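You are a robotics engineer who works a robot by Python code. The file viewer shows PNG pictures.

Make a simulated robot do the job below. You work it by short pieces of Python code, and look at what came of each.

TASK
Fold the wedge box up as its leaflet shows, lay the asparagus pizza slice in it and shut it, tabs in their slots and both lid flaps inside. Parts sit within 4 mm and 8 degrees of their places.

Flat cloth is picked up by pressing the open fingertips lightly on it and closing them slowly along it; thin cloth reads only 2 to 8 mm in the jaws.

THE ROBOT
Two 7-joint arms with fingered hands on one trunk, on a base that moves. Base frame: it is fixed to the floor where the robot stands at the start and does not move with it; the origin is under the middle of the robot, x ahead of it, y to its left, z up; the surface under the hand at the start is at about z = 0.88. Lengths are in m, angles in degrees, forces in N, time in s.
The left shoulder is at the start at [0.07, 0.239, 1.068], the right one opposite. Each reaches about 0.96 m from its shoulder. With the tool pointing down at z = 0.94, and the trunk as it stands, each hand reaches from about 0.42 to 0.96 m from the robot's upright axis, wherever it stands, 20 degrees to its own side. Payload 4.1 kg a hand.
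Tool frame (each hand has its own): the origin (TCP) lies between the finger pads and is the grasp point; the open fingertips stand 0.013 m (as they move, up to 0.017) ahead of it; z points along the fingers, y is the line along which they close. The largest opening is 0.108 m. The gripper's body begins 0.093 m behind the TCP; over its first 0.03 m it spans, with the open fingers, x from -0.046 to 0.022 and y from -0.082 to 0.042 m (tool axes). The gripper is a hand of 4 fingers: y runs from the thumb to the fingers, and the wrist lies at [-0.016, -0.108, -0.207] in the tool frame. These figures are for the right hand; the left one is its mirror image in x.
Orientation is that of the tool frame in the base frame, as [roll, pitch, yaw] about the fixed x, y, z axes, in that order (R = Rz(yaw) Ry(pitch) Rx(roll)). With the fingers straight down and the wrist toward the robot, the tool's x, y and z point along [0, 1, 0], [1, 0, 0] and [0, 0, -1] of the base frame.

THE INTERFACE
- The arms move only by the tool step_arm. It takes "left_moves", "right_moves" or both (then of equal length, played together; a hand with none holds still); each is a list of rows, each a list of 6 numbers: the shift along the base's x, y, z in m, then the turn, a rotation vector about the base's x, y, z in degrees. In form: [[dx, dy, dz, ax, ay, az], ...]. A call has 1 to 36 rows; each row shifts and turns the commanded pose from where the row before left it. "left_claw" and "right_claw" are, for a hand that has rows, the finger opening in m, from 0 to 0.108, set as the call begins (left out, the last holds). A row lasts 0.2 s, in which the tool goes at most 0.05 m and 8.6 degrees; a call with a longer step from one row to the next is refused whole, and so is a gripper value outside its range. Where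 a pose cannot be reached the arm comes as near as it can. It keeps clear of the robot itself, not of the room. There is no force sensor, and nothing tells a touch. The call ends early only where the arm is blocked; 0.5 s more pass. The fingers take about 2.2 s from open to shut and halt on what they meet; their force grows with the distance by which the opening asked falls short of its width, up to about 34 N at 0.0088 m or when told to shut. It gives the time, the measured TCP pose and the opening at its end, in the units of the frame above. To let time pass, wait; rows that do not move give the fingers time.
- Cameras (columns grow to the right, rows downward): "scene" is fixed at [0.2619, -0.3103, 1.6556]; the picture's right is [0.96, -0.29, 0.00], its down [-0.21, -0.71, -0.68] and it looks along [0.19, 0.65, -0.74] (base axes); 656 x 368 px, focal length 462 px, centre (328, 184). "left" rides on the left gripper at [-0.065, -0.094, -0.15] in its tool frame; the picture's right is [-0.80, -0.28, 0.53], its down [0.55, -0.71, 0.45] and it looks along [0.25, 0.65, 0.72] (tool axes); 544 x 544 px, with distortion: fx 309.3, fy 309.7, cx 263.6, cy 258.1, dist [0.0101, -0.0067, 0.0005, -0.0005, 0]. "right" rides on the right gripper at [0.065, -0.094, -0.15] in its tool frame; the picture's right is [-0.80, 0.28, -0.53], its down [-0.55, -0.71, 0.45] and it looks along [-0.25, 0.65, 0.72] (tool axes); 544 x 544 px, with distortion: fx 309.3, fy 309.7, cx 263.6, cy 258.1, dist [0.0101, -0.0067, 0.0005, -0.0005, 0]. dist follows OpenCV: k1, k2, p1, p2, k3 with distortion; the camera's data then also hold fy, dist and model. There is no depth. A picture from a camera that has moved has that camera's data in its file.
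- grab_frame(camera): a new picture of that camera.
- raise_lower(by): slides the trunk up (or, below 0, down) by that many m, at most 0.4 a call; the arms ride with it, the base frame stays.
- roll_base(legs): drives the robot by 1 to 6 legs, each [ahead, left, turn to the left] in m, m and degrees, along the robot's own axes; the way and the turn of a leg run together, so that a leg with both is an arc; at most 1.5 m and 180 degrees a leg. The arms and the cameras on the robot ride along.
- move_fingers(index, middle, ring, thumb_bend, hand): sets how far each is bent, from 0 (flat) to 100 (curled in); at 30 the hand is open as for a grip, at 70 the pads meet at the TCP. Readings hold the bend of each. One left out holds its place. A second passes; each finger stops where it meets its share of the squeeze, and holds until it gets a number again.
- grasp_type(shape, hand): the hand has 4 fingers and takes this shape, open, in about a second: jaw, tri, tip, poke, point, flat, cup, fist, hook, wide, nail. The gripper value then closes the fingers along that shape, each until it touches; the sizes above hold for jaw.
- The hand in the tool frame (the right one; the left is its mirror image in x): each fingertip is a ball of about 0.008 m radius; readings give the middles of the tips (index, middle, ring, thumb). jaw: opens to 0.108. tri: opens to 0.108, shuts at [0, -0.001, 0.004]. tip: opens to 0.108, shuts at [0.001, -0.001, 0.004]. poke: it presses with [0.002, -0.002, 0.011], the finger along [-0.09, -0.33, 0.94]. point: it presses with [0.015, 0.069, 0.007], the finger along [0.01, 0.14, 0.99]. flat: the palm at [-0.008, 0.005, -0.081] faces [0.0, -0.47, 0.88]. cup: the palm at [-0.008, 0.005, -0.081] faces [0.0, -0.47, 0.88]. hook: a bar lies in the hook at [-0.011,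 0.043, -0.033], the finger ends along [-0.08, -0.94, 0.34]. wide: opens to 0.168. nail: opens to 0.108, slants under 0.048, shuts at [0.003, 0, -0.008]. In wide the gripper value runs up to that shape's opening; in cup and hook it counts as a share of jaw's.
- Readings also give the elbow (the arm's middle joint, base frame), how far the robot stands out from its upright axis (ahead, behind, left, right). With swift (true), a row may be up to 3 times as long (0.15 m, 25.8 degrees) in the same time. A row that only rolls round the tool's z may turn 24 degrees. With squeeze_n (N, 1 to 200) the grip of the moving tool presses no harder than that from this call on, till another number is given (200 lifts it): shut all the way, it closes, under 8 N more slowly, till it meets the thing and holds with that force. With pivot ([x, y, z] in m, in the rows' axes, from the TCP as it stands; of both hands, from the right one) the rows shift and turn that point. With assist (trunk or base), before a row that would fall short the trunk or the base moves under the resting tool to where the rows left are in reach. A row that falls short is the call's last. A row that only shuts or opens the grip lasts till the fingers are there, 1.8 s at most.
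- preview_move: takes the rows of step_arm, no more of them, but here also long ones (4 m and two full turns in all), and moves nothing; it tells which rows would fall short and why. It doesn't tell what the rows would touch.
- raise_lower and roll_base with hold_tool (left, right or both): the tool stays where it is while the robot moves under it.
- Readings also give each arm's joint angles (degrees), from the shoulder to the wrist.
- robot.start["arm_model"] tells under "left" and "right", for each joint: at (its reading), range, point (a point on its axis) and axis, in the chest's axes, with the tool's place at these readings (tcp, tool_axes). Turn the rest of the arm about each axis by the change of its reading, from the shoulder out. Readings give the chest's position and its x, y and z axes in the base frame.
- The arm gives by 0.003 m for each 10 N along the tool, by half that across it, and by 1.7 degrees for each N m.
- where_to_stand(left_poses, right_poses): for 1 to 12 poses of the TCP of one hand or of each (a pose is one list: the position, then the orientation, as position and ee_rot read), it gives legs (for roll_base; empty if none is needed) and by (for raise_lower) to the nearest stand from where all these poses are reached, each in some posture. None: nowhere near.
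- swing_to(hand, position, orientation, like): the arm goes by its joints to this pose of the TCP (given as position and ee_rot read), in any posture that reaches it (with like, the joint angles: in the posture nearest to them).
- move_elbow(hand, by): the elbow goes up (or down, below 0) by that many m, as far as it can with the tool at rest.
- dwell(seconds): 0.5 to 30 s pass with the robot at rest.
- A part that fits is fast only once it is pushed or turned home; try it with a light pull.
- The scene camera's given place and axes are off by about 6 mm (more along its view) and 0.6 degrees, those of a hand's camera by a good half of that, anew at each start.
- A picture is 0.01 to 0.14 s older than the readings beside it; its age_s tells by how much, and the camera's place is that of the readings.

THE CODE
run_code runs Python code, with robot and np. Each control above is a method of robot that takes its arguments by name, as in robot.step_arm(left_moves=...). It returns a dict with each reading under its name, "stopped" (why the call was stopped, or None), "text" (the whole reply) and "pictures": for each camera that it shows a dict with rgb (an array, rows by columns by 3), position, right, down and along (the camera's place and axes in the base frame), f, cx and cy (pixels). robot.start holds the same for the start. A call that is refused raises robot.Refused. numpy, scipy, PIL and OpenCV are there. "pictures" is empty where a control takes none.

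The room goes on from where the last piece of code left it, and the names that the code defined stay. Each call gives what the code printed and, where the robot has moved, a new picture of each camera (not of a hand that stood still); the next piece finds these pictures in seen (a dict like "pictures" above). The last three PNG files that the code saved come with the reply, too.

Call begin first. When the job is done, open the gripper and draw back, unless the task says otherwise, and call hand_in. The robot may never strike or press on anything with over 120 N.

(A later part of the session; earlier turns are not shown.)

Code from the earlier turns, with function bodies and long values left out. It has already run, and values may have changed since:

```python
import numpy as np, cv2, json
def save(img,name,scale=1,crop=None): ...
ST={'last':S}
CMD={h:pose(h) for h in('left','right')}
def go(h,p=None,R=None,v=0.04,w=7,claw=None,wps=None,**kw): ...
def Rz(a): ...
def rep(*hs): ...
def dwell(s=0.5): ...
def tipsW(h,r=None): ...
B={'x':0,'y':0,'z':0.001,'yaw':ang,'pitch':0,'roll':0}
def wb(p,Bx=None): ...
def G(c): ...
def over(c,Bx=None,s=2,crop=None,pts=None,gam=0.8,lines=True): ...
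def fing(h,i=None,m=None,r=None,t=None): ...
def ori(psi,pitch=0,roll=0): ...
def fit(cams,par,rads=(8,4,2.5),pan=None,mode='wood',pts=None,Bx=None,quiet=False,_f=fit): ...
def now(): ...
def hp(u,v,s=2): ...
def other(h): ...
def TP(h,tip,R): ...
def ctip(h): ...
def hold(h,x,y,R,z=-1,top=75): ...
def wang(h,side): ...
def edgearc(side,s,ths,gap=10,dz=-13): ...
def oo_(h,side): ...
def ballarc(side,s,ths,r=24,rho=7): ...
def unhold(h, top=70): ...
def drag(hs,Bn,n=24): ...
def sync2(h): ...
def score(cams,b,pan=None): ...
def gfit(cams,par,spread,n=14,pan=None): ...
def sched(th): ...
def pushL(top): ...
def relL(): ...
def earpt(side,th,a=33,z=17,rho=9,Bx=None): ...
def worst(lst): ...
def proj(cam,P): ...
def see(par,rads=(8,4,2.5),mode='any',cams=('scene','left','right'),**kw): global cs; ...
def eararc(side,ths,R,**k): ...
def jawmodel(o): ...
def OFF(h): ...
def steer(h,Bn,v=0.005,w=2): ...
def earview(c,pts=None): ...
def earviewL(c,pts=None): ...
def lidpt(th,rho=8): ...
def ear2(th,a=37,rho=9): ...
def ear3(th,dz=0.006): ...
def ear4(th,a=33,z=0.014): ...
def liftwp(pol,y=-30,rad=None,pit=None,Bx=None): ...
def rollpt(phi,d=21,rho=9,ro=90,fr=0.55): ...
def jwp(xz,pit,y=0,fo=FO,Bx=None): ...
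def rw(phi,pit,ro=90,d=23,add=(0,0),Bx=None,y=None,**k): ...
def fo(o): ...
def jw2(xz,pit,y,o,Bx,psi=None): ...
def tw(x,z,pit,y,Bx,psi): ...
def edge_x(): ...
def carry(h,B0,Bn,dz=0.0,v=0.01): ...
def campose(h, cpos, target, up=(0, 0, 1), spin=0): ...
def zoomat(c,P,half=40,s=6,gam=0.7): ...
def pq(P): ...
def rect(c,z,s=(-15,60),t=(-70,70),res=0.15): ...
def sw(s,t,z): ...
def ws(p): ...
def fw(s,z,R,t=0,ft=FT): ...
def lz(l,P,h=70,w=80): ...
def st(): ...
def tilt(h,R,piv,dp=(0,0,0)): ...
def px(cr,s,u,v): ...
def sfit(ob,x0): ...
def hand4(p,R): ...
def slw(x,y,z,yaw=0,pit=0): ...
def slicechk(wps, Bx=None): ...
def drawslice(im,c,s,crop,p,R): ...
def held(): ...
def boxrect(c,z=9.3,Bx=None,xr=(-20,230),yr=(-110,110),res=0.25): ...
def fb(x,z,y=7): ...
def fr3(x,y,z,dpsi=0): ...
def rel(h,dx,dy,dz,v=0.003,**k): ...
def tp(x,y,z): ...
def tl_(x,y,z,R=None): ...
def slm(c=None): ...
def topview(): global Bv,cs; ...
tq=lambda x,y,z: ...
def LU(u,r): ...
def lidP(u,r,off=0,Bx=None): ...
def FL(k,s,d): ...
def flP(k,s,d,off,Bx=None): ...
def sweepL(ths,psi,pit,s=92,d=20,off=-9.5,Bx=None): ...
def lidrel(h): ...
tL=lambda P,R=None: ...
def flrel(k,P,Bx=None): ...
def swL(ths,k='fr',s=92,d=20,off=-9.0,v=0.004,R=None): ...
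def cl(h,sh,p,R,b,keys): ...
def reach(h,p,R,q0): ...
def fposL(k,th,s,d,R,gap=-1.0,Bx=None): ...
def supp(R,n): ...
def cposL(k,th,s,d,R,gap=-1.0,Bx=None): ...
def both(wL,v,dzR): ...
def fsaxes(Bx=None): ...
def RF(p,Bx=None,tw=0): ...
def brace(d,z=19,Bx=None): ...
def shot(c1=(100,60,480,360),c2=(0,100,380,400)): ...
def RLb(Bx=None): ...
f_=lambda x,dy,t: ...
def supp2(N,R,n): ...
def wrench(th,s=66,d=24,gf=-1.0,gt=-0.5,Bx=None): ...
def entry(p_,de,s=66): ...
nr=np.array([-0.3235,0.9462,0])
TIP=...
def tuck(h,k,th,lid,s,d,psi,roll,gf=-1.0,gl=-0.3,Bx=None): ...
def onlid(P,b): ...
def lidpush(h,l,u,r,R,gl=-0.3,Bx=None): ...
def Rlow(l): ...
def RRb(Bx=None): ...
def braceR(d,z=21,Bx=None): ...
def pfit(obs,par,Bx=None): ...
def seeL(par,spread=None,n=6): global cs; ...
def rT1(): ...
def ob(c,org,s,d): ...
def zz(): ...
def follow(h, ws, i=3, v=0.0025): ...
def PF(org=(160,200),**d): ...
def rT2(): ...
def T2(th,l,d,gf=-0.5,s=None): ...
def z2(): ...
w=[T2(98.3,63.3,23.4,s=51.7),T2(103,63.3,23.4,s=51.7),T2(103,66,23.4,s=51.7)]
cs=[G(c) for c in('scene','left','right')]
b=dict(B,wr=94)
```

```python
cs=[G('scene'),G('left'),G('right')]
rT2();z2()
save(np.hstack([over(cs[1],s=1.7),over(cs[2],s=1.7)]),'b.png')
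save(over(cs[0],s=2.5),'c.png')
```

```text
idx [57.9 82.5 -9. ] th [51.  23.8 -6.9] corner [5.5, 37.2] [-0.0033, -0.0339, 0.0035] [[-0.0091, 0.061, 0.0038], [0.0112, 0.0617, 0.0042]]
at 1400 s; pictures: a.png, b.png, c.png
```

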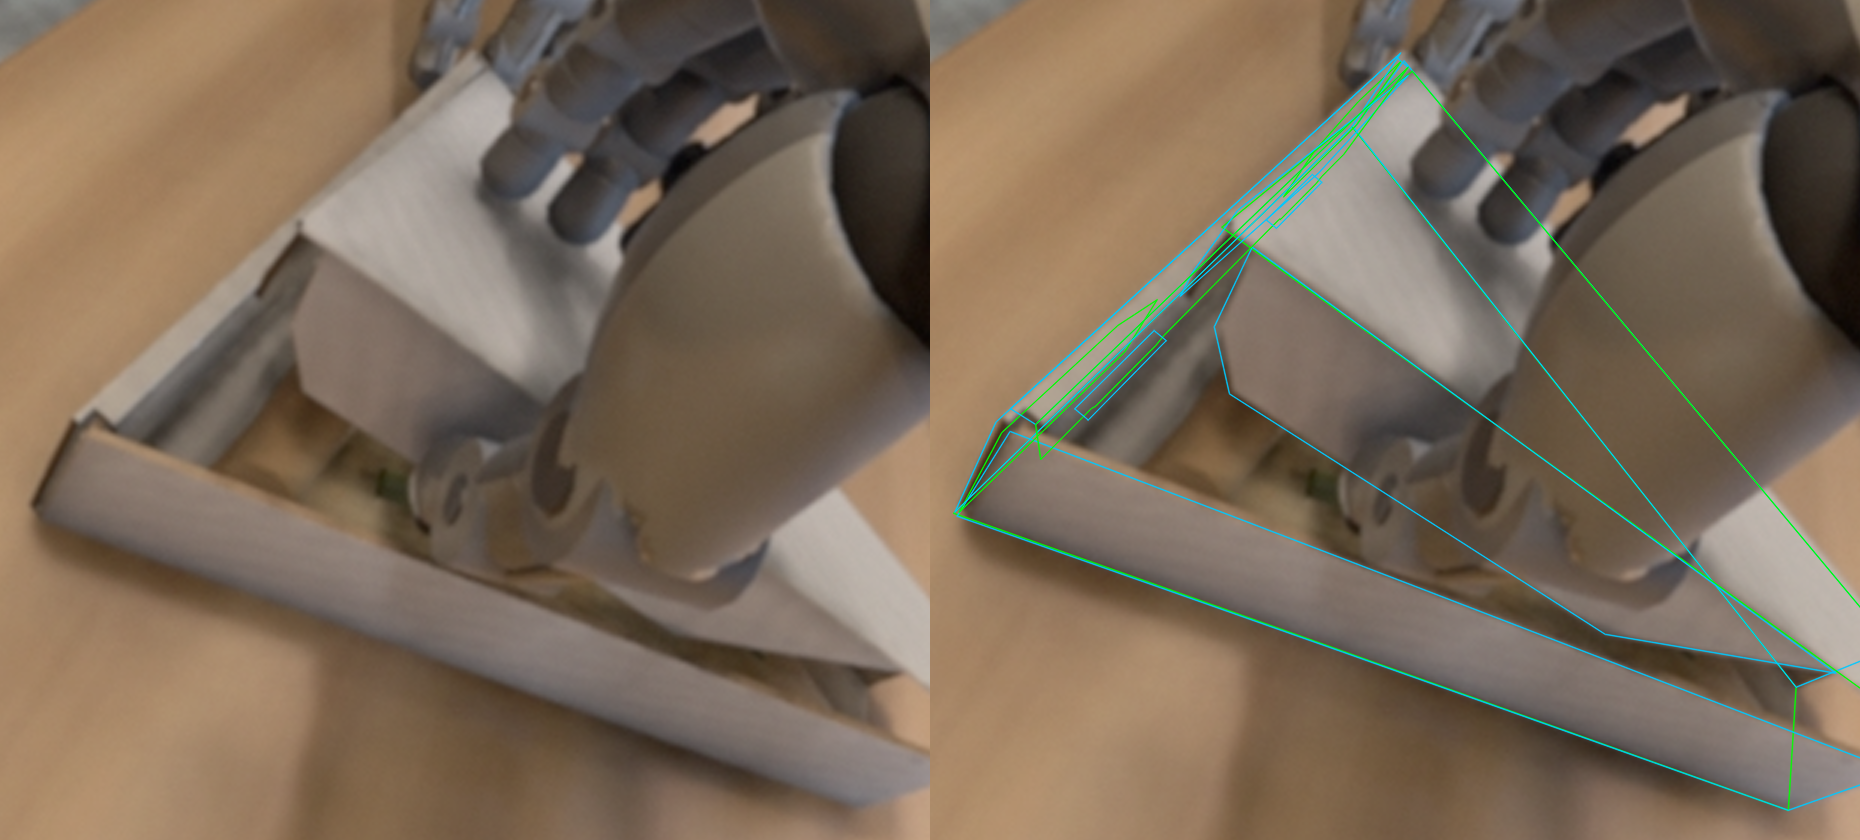

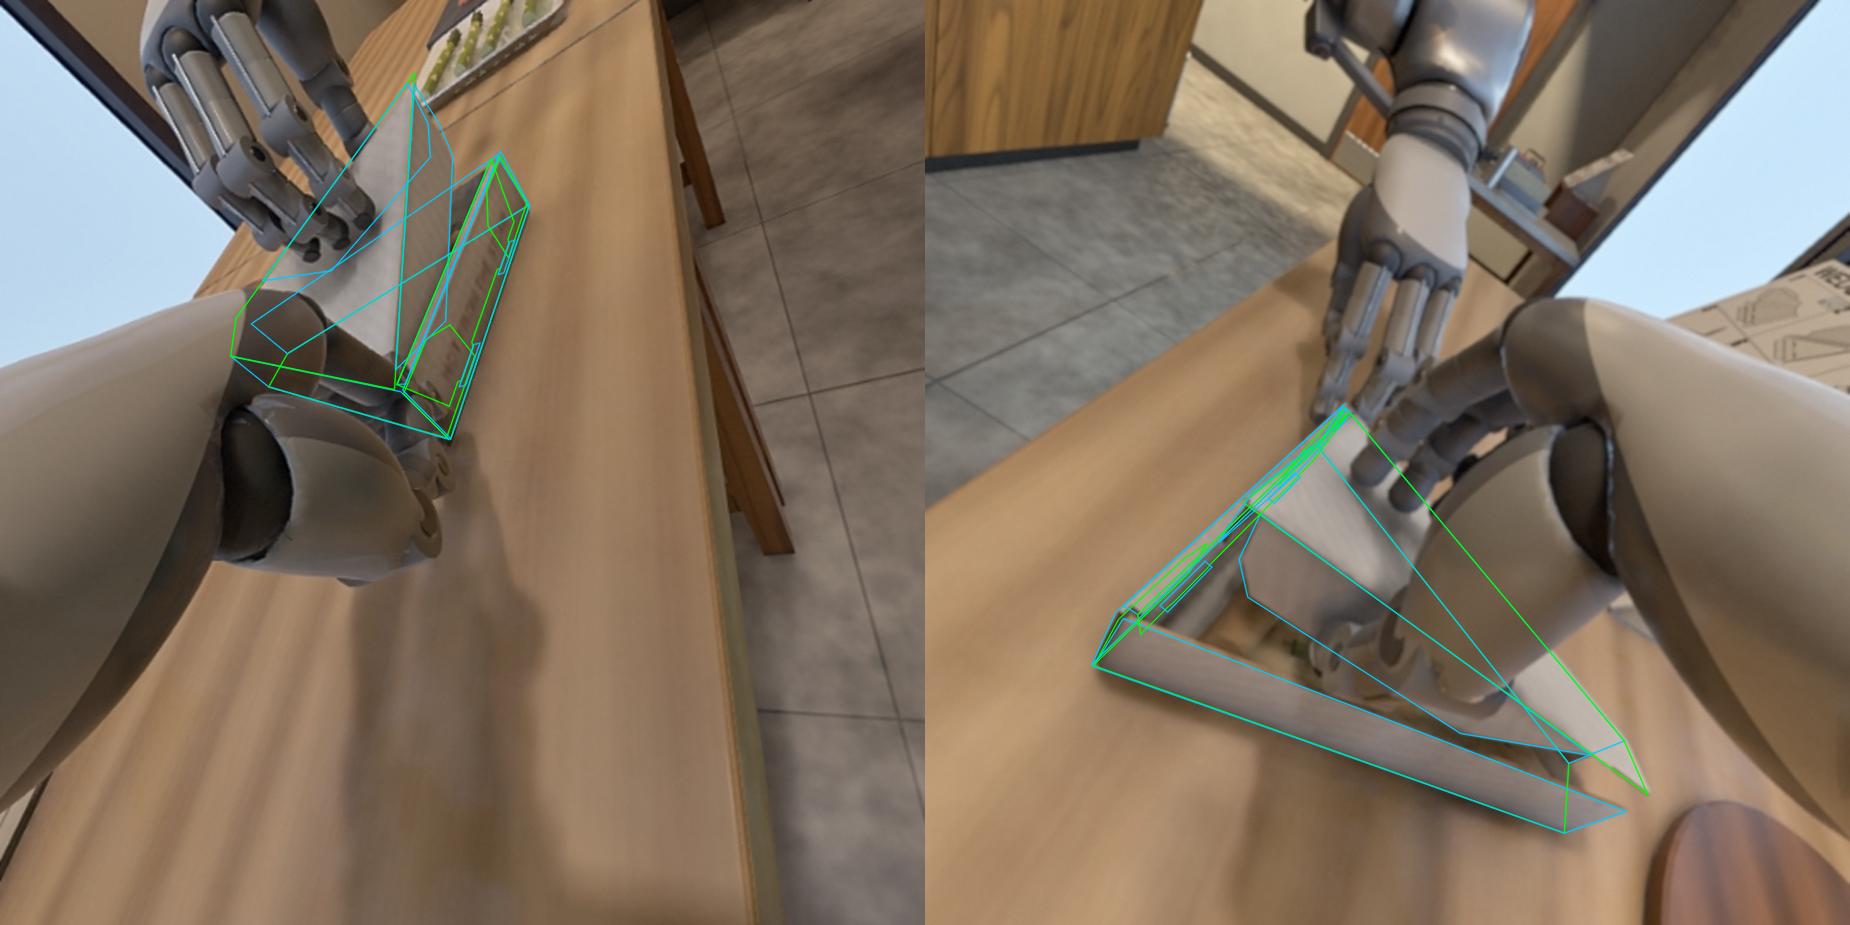

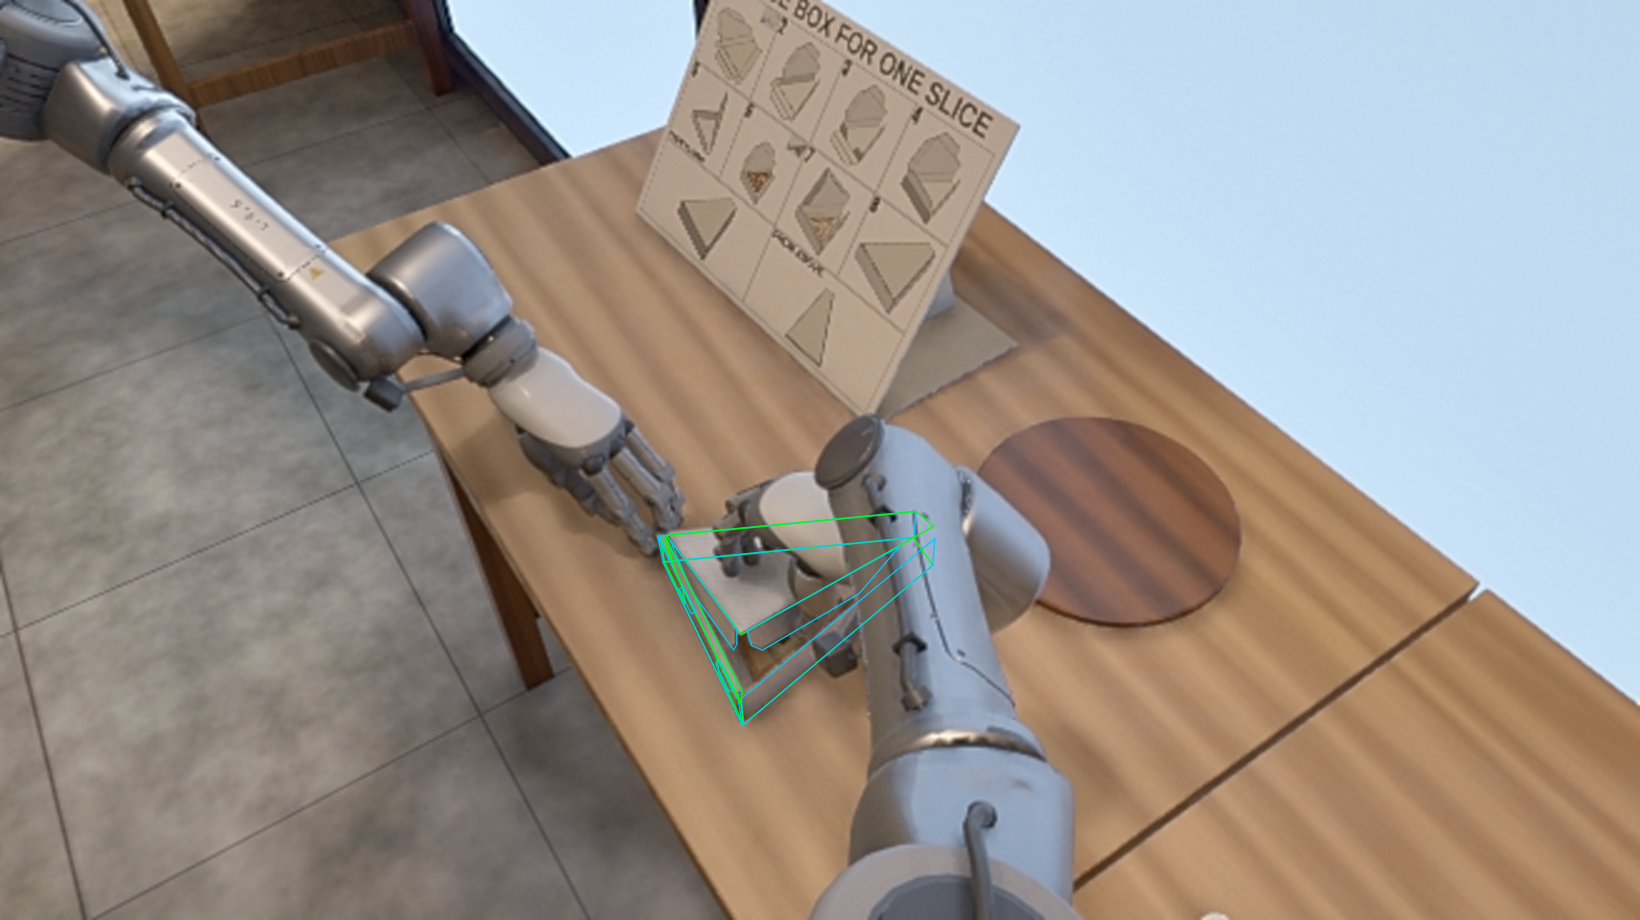

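```python
ws=[T2(105,66.3,23.8,s=51),T2(104,68.2,23.4,s=51),T2(103,70,23,s=51)]
for x in ws:
    th=x[0]+x[1]@TIP['right'][1];q=wb(th)
    print(x[2],np.round(q,1),round(float((q-[0.9,-85.2,0])@nr),1))
q=wb(tipsW('right')[3]);print(np.round(q,1),(q-[0.9,-85.2,0])@nr)
follow('right',ws,v=0.0015)
dwell(0.5)
cs=[G('scene'),G('left'),G('right')]
B['lid']=70;B['fs']=103.5
rT2();z2();rep()
```

```text
-13.75 [ 60.9 -65.3  60.3] -0.6
-14.75 [ 61.  -66.4  56.8] -1.7
-15.5 [ 61.  -67.2  53.5] -2.4
[ 60.3 -63.6  59.6] 1.222020000000001
idx [57.4 81.6 -7.9] th [50.1 24.2 -5.5] corner [4.1, 32.5] [-0.0033, -0.0339, 0.0035] [[-0.0091, 0.061, 0.0038], [0.0112, 0.0617, 0.0042]]
left [ 77.8 151.3  14.2] [172.2   0.1  26.5] open 0.0274 err [ 1.8  1.4 -3.2] [0.1 0.2 0. ] q [42.2, 61.1, -80.5, 112.8, 48.0, -20.3, 9.9]
right [136.  -36.3  64.7] [ 164.9   -4.8 -173.1] open 0.0517 err [1.3 1.1 0.3] [-0.4 -0.2  0.1] q [63.1, 39.6, -77.0, 85.1, 124.1, -43.1, -63.8]
at 1402 s; pictures: scene, right, a.png
```

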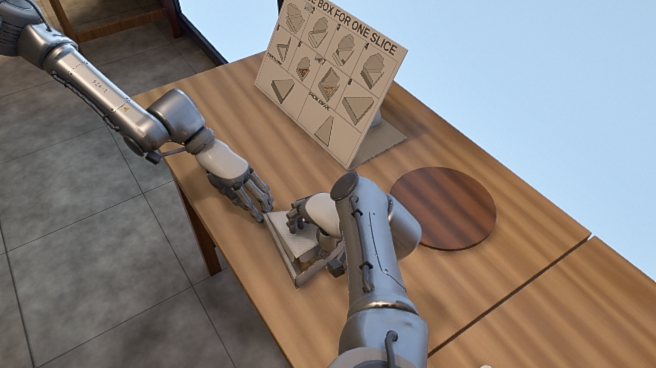

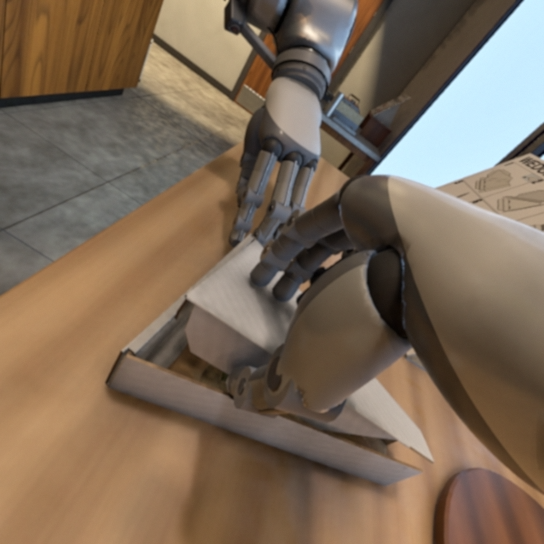

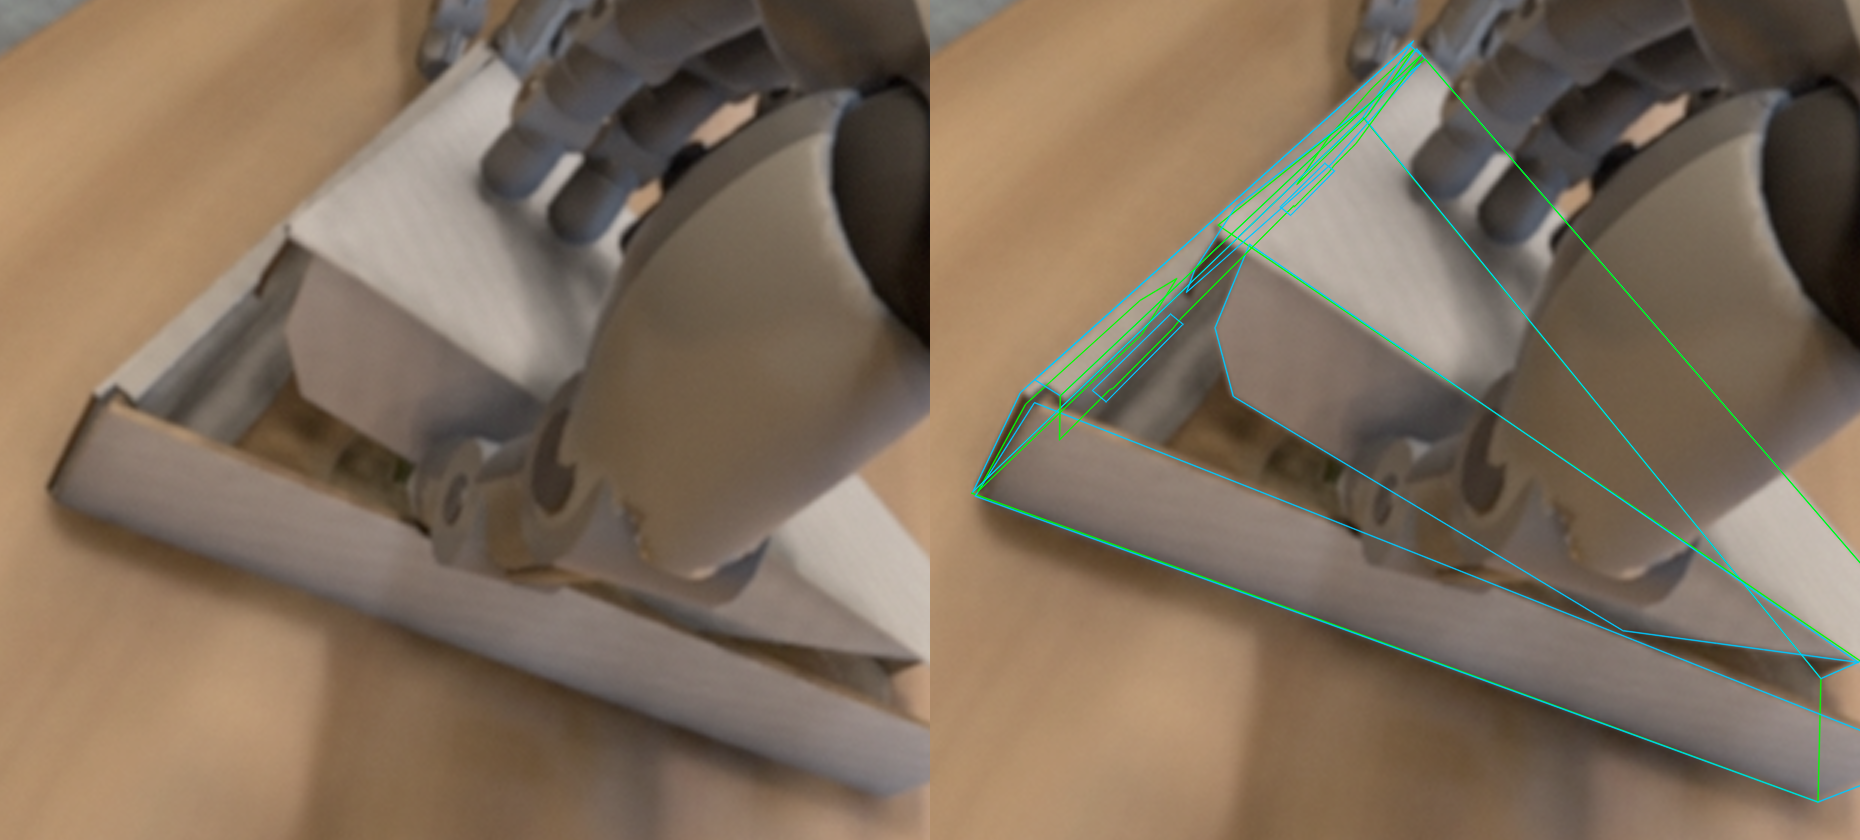

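```python
B=fit(cs,['x','y','yaw','lid','fs'],(3,2),mode='any');rT2()
ws=[T2(103,70,23,s=51),T2(102.5,71.7,22.5,s=50.5),T2(102,73.2,21.8,s=50)]
for x in ws:
    th=x[0]+x[1]@TIP['right'][1];q=wb(th)
    print(x[2],np.round(q,1),round(float((q-[0.9,-85.2,0])@nr),1))
follow('right',ws,v=0.0015)
dwell(0.5)
cs=[G('scene'),G('left'),G('right')]
B['lid']+=3.2;B['fs']-=1
B=fit(cs,['x','y','yaw','lid','fs'],(3,2),mode='any')
rT2();z2();rep();q=wb(tipsW('right')[3]);print(np.round(q,1),(q-[0.9,-85.2,0])@nr)
```

```text
{'x': 93.0, 'y': 4.6, 'yaw': -8.2, 'lid': 70.1, 'fs': 104.3} [221, 133, 227]
idx [57.3 81.3 -8.2] th [50.1 24.  -5.5] corner [4.6, 32.3] [-0.0033, -0.0339, 0.0035] [[-0.0091, 0.061, 0.0038], [0.0112, 0.0617, 0.0042]]
-15.5 [ 61.  -67.2  53.5] -2.4
-16.25 [ 60.6 -68.   50.4] -3.0
-16.75 [ 60.2 -68.6  48. ] -3.5
{'x': 93.7, 'y': 5.7, 'yaw': -8.5, 'lid': 72.6, 'fs': 101.8} [218, 147, 223]
idx [58.4 82.3 -8.2] th [50.2 23.7 -6. ] corner [3.4, 28.9] [-0.0033, -0.0339, 0.0035] [[-0.0091, 0.061, 0.0038], [0.0111, 0.061, 0.0039]]
left [ 77.8 151.2  14.3] [172.2   0.1  26.5] open 0.028 err [ 1.8  1.3 -3.1] [0.1 0.2 0. ] q [42.2, 61.1, -80.5, 112.8, 48.0, -20.3, 9.9]
right [136.6 -37.8  60.7] [ 163.2   -4.8 -172.9] open 0.0519 err [2.9 1.  1. ] [ 0.  -0.1  0.2] q [61.3, 39.4, -75.1, 84.0, 125.2, -44.2, -66.5]
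[ 59.4 -66.4  47.3] -1.1361900000000014
at 1404 s; pictures: scene, right, a.png
```

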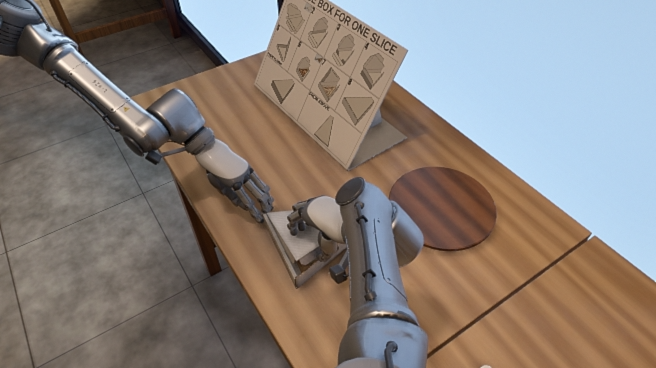

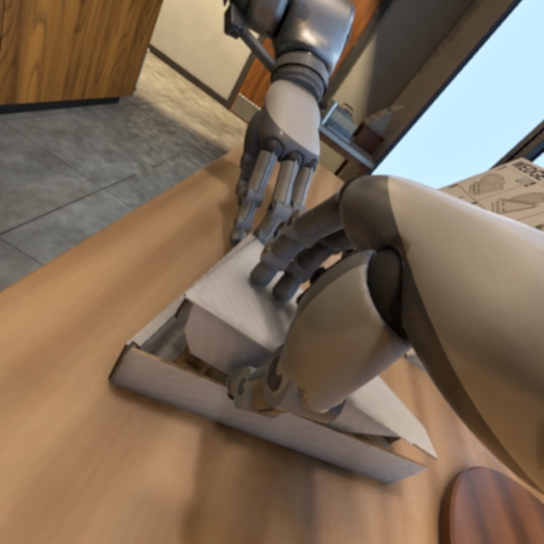

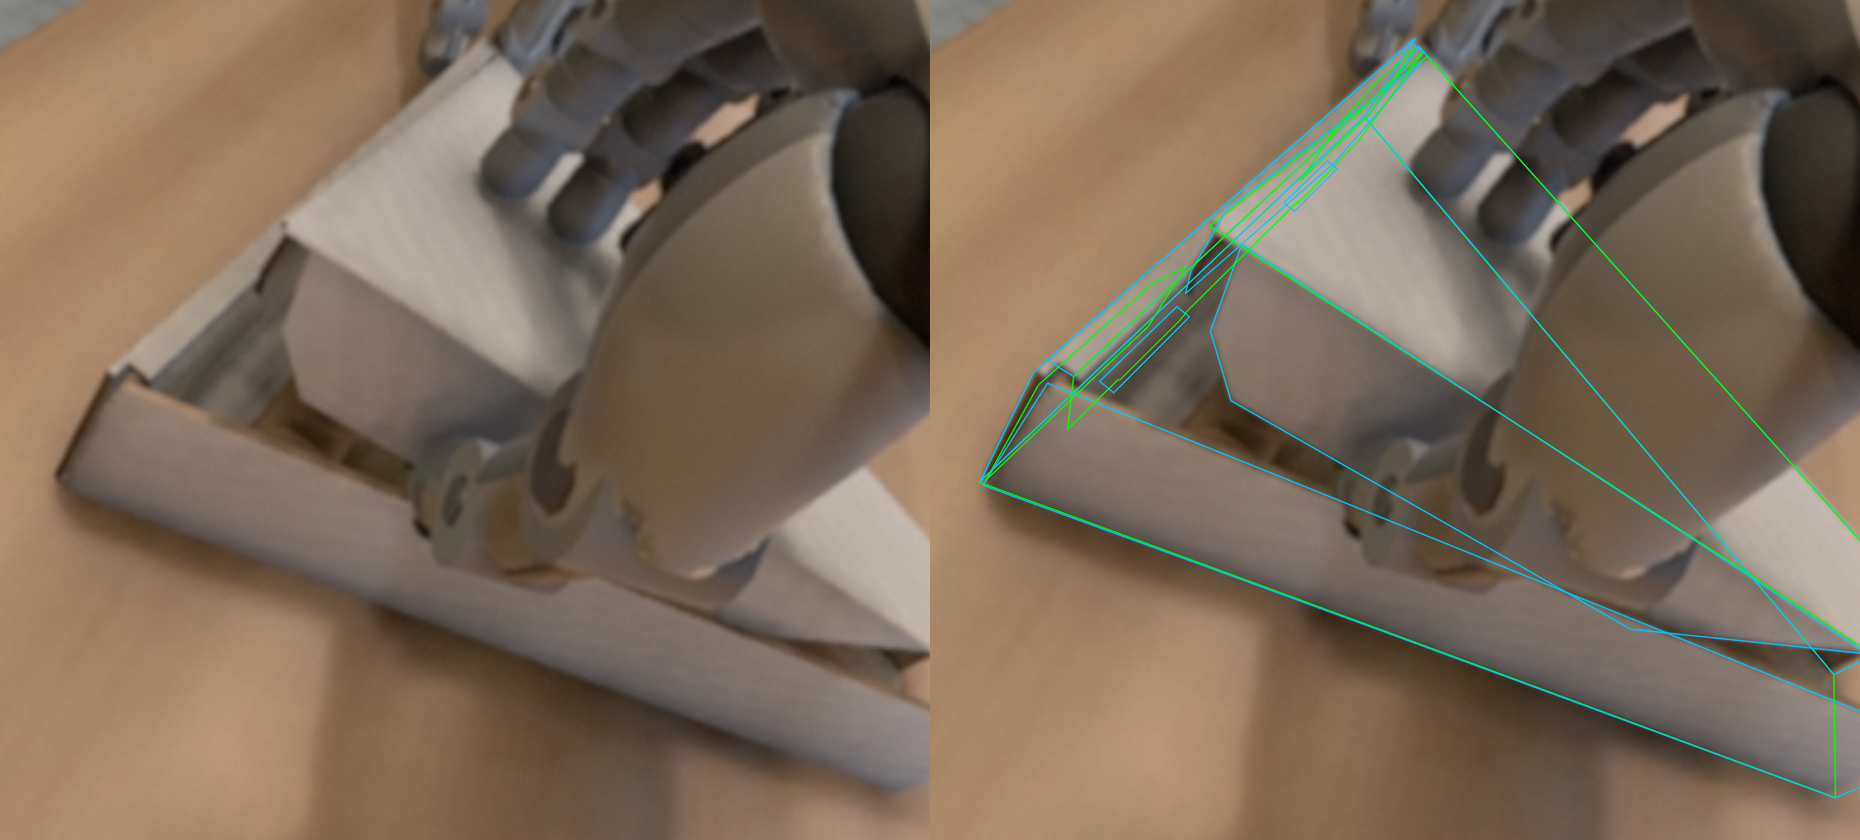

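```python
fing('right',t=46)
dwell(0.5)
cs=[G('scene'),G('left'),G('right')]
B=fit(cs,['x','y','yaw','lid','fs','wr'],(4,3,2),mode='any')
rT2();z2();rep();q=wb(tipsW('right')[3]);print(np.round(q,1),(q-[0.9,-85.2,0])@nr,ST['last']['right_fingertips'])
```

```text
{'x': 94.9, 'y': 2.4, 'yaw': -8.4, 'lid': 72.5, 'fs': 99.8, 'wr': 91.2} [207, 142, 217]
idx [54.2 79.5 -9. ] th [48.9 26.1 -7.5] corner [2.4, 29.1] [-0.0039, -0.0414, 0.003] [[-0.0092, 0.0619, 0.0028], [0.0102, 0.0612, 0.004]]
left [ 77.8 150.9  14.2] [172.2   0.   26.4] open 0.0281 err [ 1.8  1.1 -3.2] [ 0.2  0.1 -0.1] q [42.3, 61.1, -80.5, 112.8, 48.0, -20.3, 9.9]
right [135.4 -36.5  60.9] [ 163.2   -4.8 -173. ] open 0.0606 err [1.7 2.3 1.2] [ 0.  -0.1  0.1] q [61.3, 39.4, -75.1, 84.0, 125.2, -44.1, -66.4]
[ 58.6 -69.2  45.8] -3.5267500000000016 [[0.009, 0.0335, 0.0041], [-0.0104, 0.0326, 0.0033], [-0.0272, 0.0339, 0.0008], [-0.0039, -0.0414, 0.003]]
at 1405 s; pictures: scene, right, a.png
```

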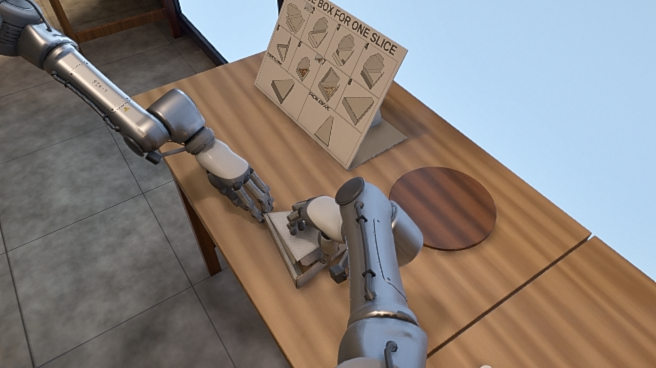

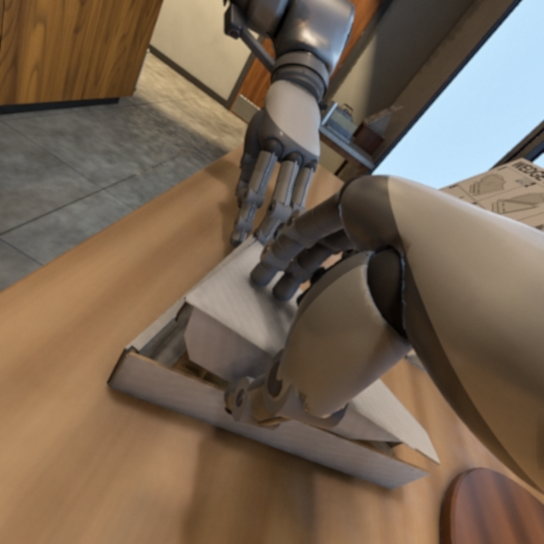

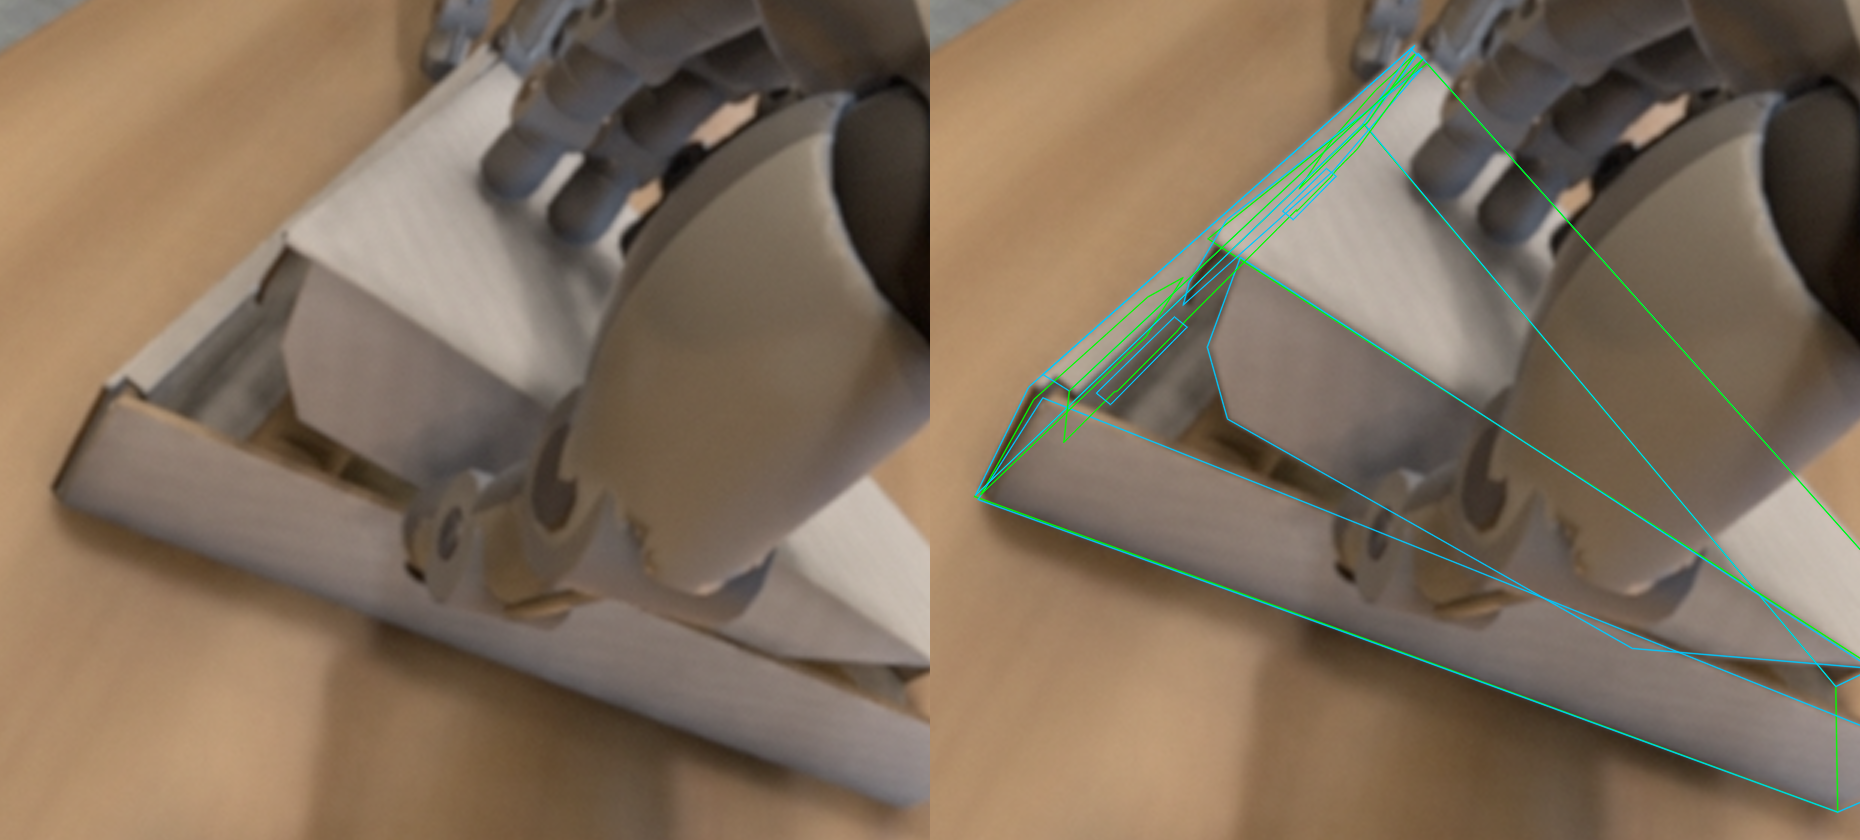

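```python
Ipv=np.array([0.009,0.0335,0.0041])
def RP(pit,psi=104,roll=5): return Rz(B['yaw'])@ori(psi,pit,roll)
from scipy.spatial.transform import Rotation as Rot_
def ang(A,Bm): return np.degrees(np.linalg.norm(Rot_.from_matrix(A@Bm.T).as_rotvec()))
print([(p,round(ang(RP(p),CMD['right'][1]),1)) for p in(-18,-17,-16,-14)])
go('right',wps=[tilt('right',RP(-14),Ipv)],v=0.003,w=1.0)
fing('right',t=40)
dwell(0.5)
cs=[G('scene'),G('left'),G('right')]
B=fit(cs,['x','y','yaw','lid','fs','wr'],(4,3,2),mode='any')
rT2();z2();rep();q=wb(tipsW('right')[3]);print(np.round(q,1),(q-[0.9,-85.2,0])@nr,ST['last']['right_fingertips'])
```

```text
[(-18, np.float64(1.3)), (-17, np.float64(0.3)), (-16, np.float64(0.8)), (-14, np.float64(2.8))]
{'x': 93.7, 'y': 3.0, 'yaw': -8.4, 'lid': 72.3, 'fs': 98.4, 'wr': 91.1} [198, 127, 199]
idx [56.6 80.6 -8.5] th [ 50.5  25.5 -17. ] corner [1.6, 29.5] [-0.0048, -0.0483, 0.003] [[-0.0094, 0.0631, 0.0037], [0.0102, 0.0612, 0.004]]
left [ 77.8 150.9  14.2] [172.2   0.   26.4] open 0.0283 err [ 1.8  1.1 -3.2] [ 0.2  0.1 -0.1] q [42.3, 61.1, -80.5, 112.8, 47.9, -20.3, 9.9]
right [136.  -38.2  62.6] [ 166.    -4.5 -173.2] open 0.0685 err [2.1 0.9 1.3] [-0.  -0.4  0. ] q [63.4, 39.6, -77.8, 85.7, 122.8, -42.6, -62.6]
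[ 63.4 -78.2  47.7] -13.59535 [[0.009, 0.0335, 0.0041], [-0.0101, 0.0342, 0.0038], [-0.0272, 0.0339, 0.0008], [-0.0048, -0.0483, 0.003]]
at 1408 s; pictures: scene, right, a.png
```

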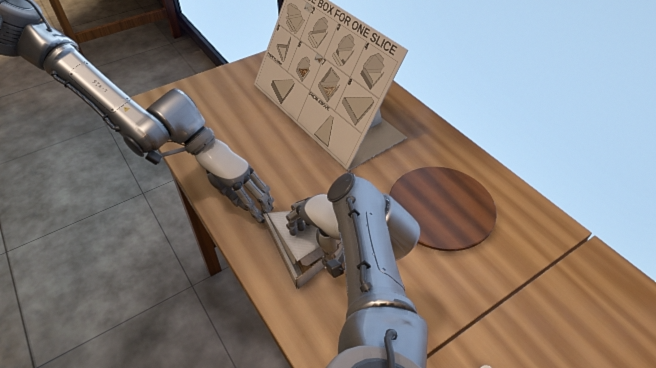

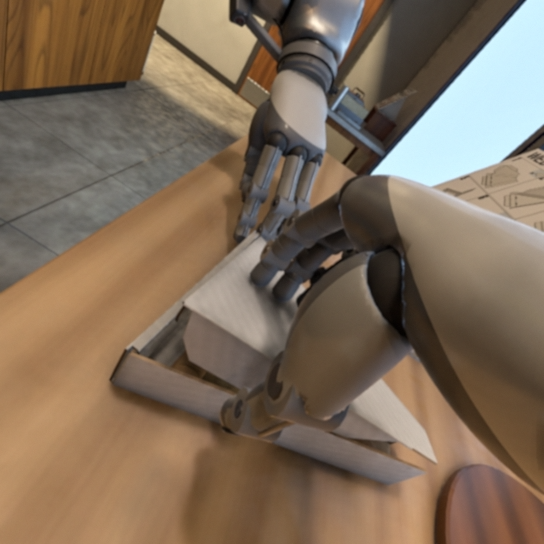

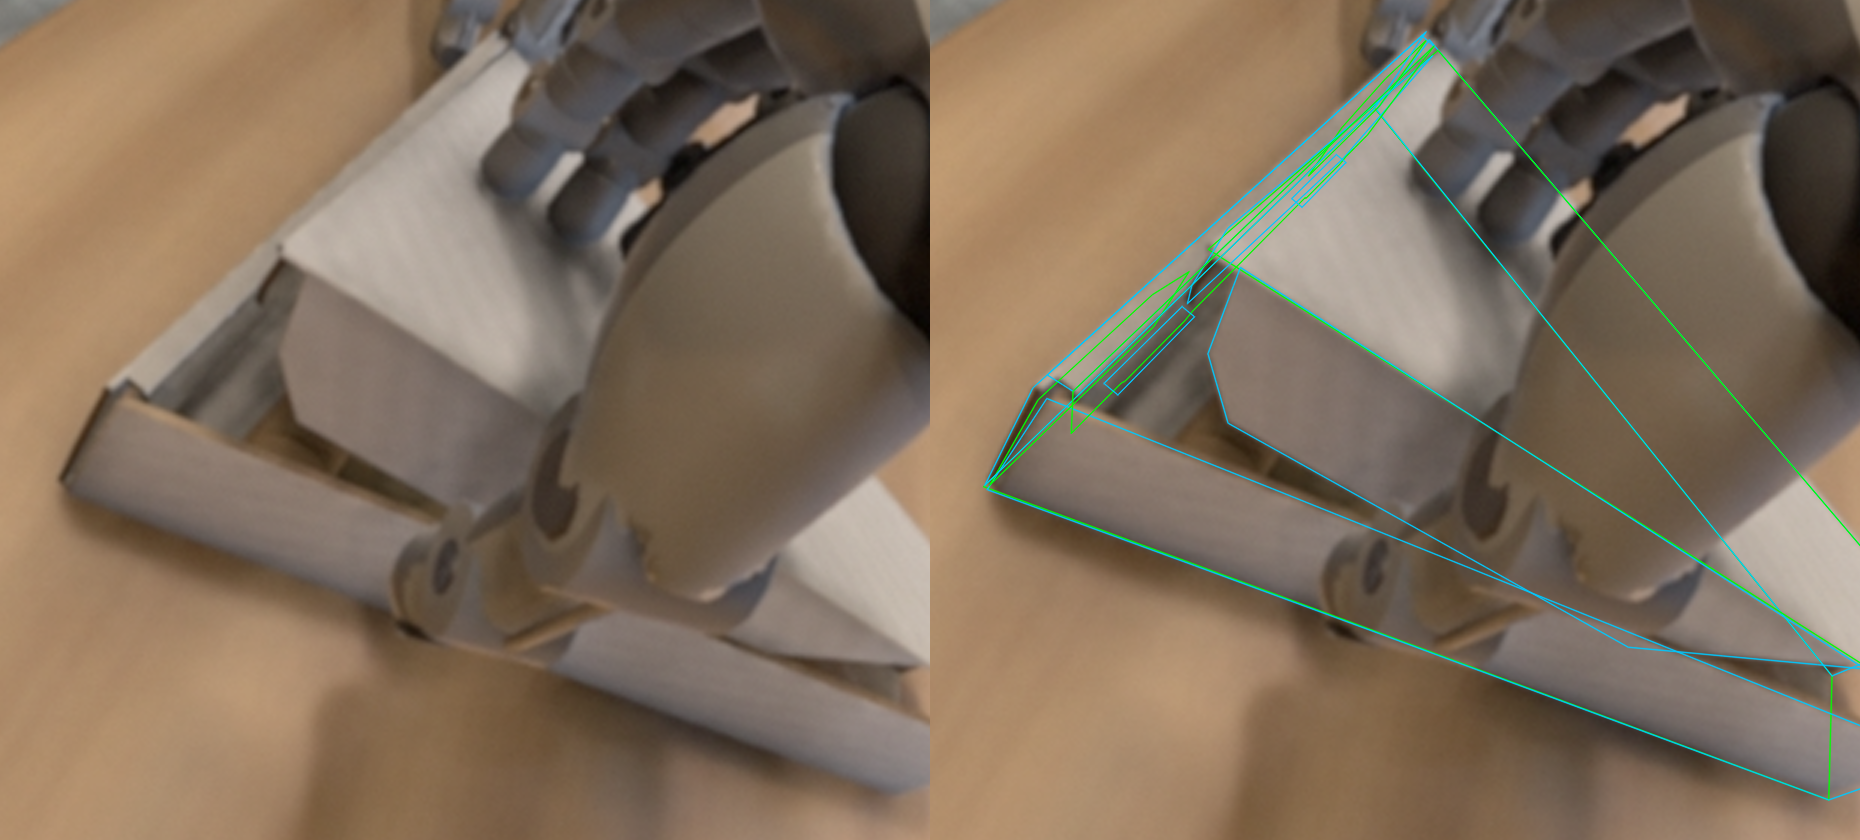

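```python
def down(seq,u=57,r=81,v=0.002,l0=None):
    l0=B['lid'] if l0 is None else l0
    c0=lidP(u,r,-9,dict(B,lid=l0))
    wps=[tilt('right',RP(p),Ipv,lidP(u,r,-9,dict(B,lid=l))-c0) for l,p in seq]
    return go('right',wps=wps,v=v,w=1.5)
def look(par=('x','y','yaw','lid','fs','wr'),rads=(4,3,2)):
    global cs,B
    cs=[G('scene'),G('left'),G('right')]
    B=fit(cs,list(par),rads,mode='any')
    rT2();z2();rep();q=wb(tipsW('right'));print(np.round(q,1),lidrel('right'))
down([(74,-11),(76,-8),(78,-5),(80,-3)])
dwell(0.5)
B['lid']=80;B['fs']=96
look()
```

```text
{'x': 95.2, 'y': 3.7, 'yaw': -8.6, 'lid': 80.8, 'fs': 98.0, 'wr': 90.8} [162, 142, 186]
idx [56.2 82.2 -9.7] th [ 45.8   0.2 -23.1] corner [2.9, 17.5] [-0.0055, -0.0491, 0.0025] [[-0.0074, 0.0636, 0.0027], [0.0102, 0.0612, 0.004]]
left [ 77.9 151.   14.2] [172.2   0.   26.4] open 0.0282 err [ 1.8  1.2 -3.2] [ 0.2  0.1 -0.1] q [42.1, 60.9, -80.6, 112.5, 47.8, -20.1, 9.8]
right [134.8 -42.5  58.9] [ 176.8   -4.8 -174. ] open 0.0685 err [2.5 0.2 1.5] [ 0.2 -0.2  0.1] q [71.0, 38.4, -88.2, 88.7, 114.8, -39.4, -49.8]
[[ 28.7  -9.4  57.4]
 [ 46.9  -4.   56.2]
 [ 63.8  -0.   57.7]
 [ 63.2 -85.7  53.2]] [[ 56.2  82.2  -9.7]
 [ 71.8  71.  -10. ]
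 [ 86.4  62.2 -12.8]
 [113.6 142.    3.4]]
at 1411 s; pictures: scene, right, a.png
```

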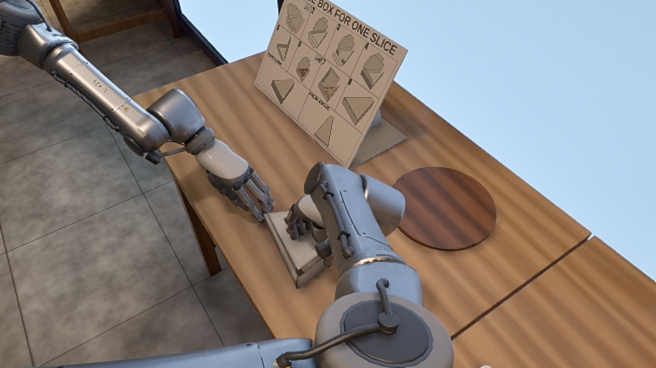

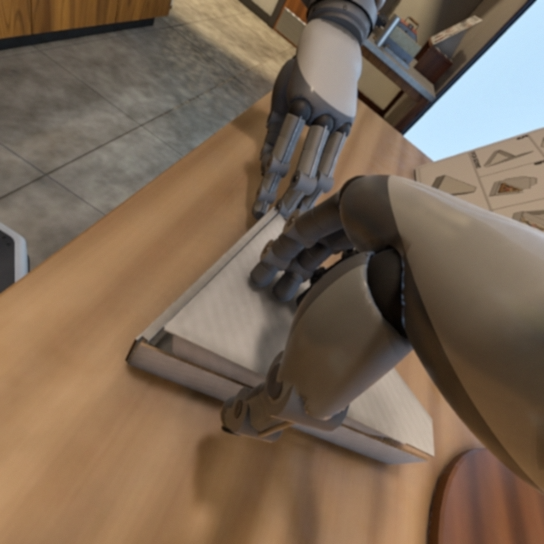

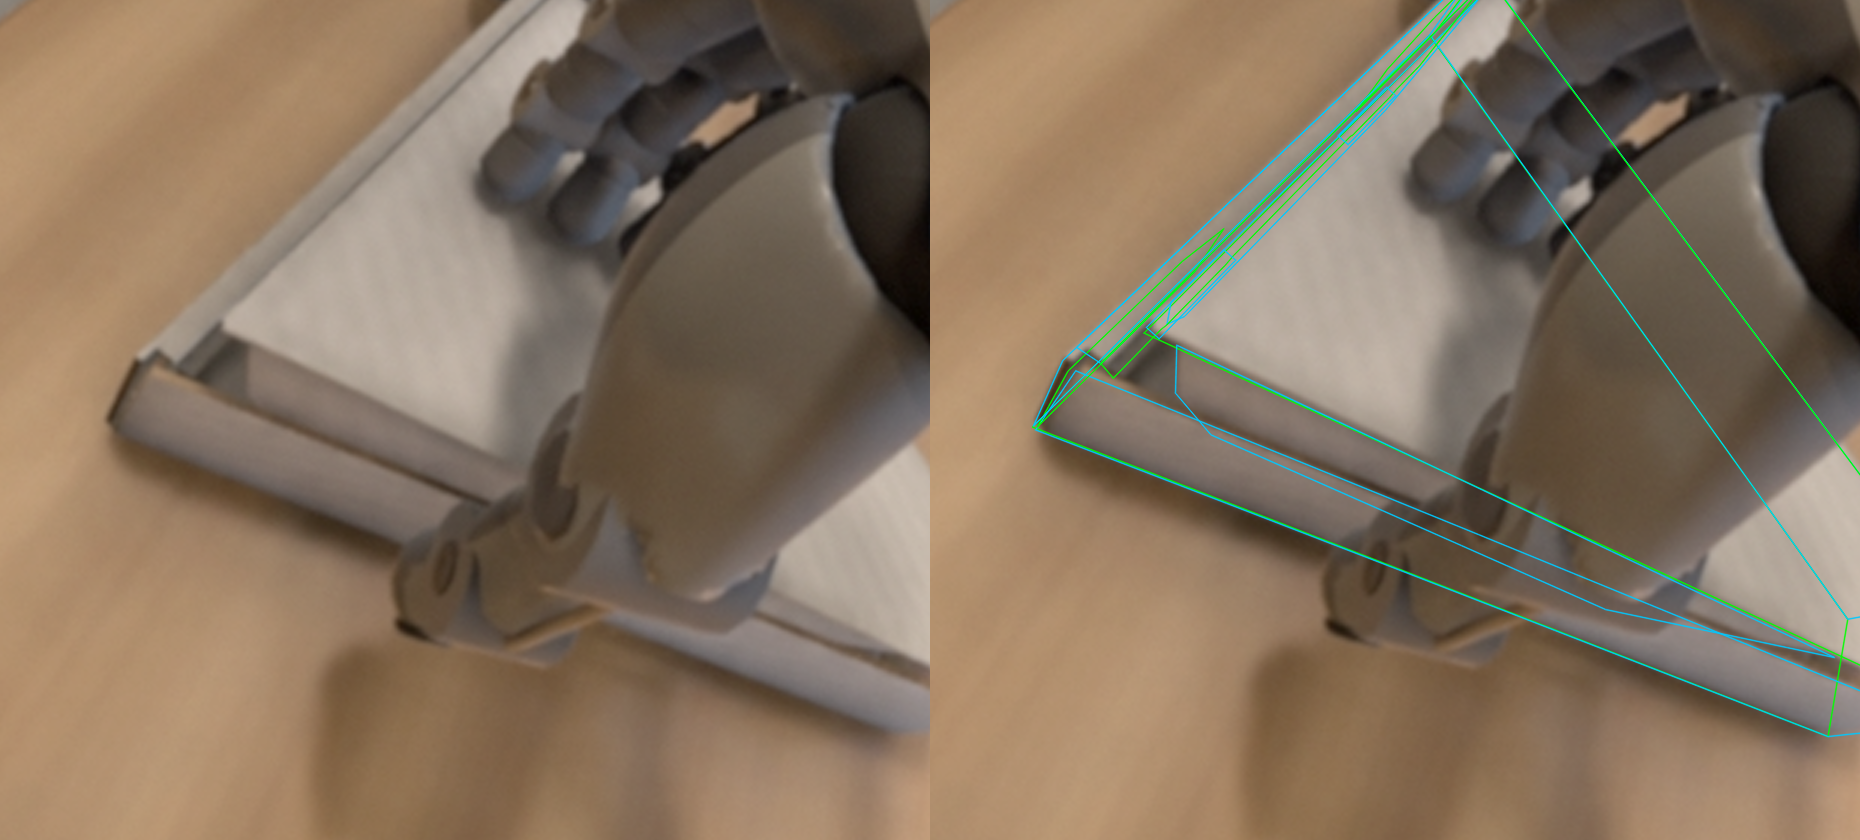

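```python
down([(83,-2),(85.5,-1)],l0=80.5,v=0.0015)
dwell(0.5)
B['lid']=85.5;B['fs']=95
look(('x','y','yaw','lid'))
print(ST['last']['right_fingertips'])
save(np.hstack([over(cs[1],s=3,crop=(130,30,420,310),lines=False),over(cs[1],s=3,crop=(130,30,420,310))]),'b.png')
```

```text
{'x': 93.4, 'y': 3.8, 'yaw': -8.5, 'lid': 86.8} [165, 104, 185]
idx [ 57.2  80.3 -11.3] th [ 46.8  -9.5 -22.3] corner [3.3, 9.3] [-0.0055, -0.0491, 0.0025] [[-0.0074, 0.0636, 0.0027], [0.0102, 0.0612, 0.004]]
left [ 77.9 151.   14.2] [172.2   0.   26.4] open 0.0283 err [ 1.8  1.2 -3.2] [ 0.2  0.1 -0.1] q [42.1, 60.8, -80.6, 112.4, 47.8, -20.2, 9.8]
right [133.9 -42.6  53.2] [ 178.9   -4.6 -174.2] open 0.0685 err [2.4 1.4 1.6] [ 0.1 -0.4  0.3] q [71.9, 37.8, -90.2, 89.1, 112.5, -38.6, -47.2]
[[ 29.7  -9.6  50.5]
 [ 47.4  -3.9  49.4]
 [ 64.8  -0.3  50.9]
 [ 64.1 -86.1  49.3]] [[ 57.2  80.3 -11.3]
 [ 72.1  69.1 -10.6]
 [ 87.5  60.2 -12.3]
 [114.5 141.5  -7.5]]
[[0.009, 0.0335, 0.0041], [-0.0096, 0.0347, 0.0037], [-0.0272, 0.0339, 0.0008], [-0.0055, -0.0491, 0.0025]]
at 1413 s; pictures: scene, right, a.png, b.png
```

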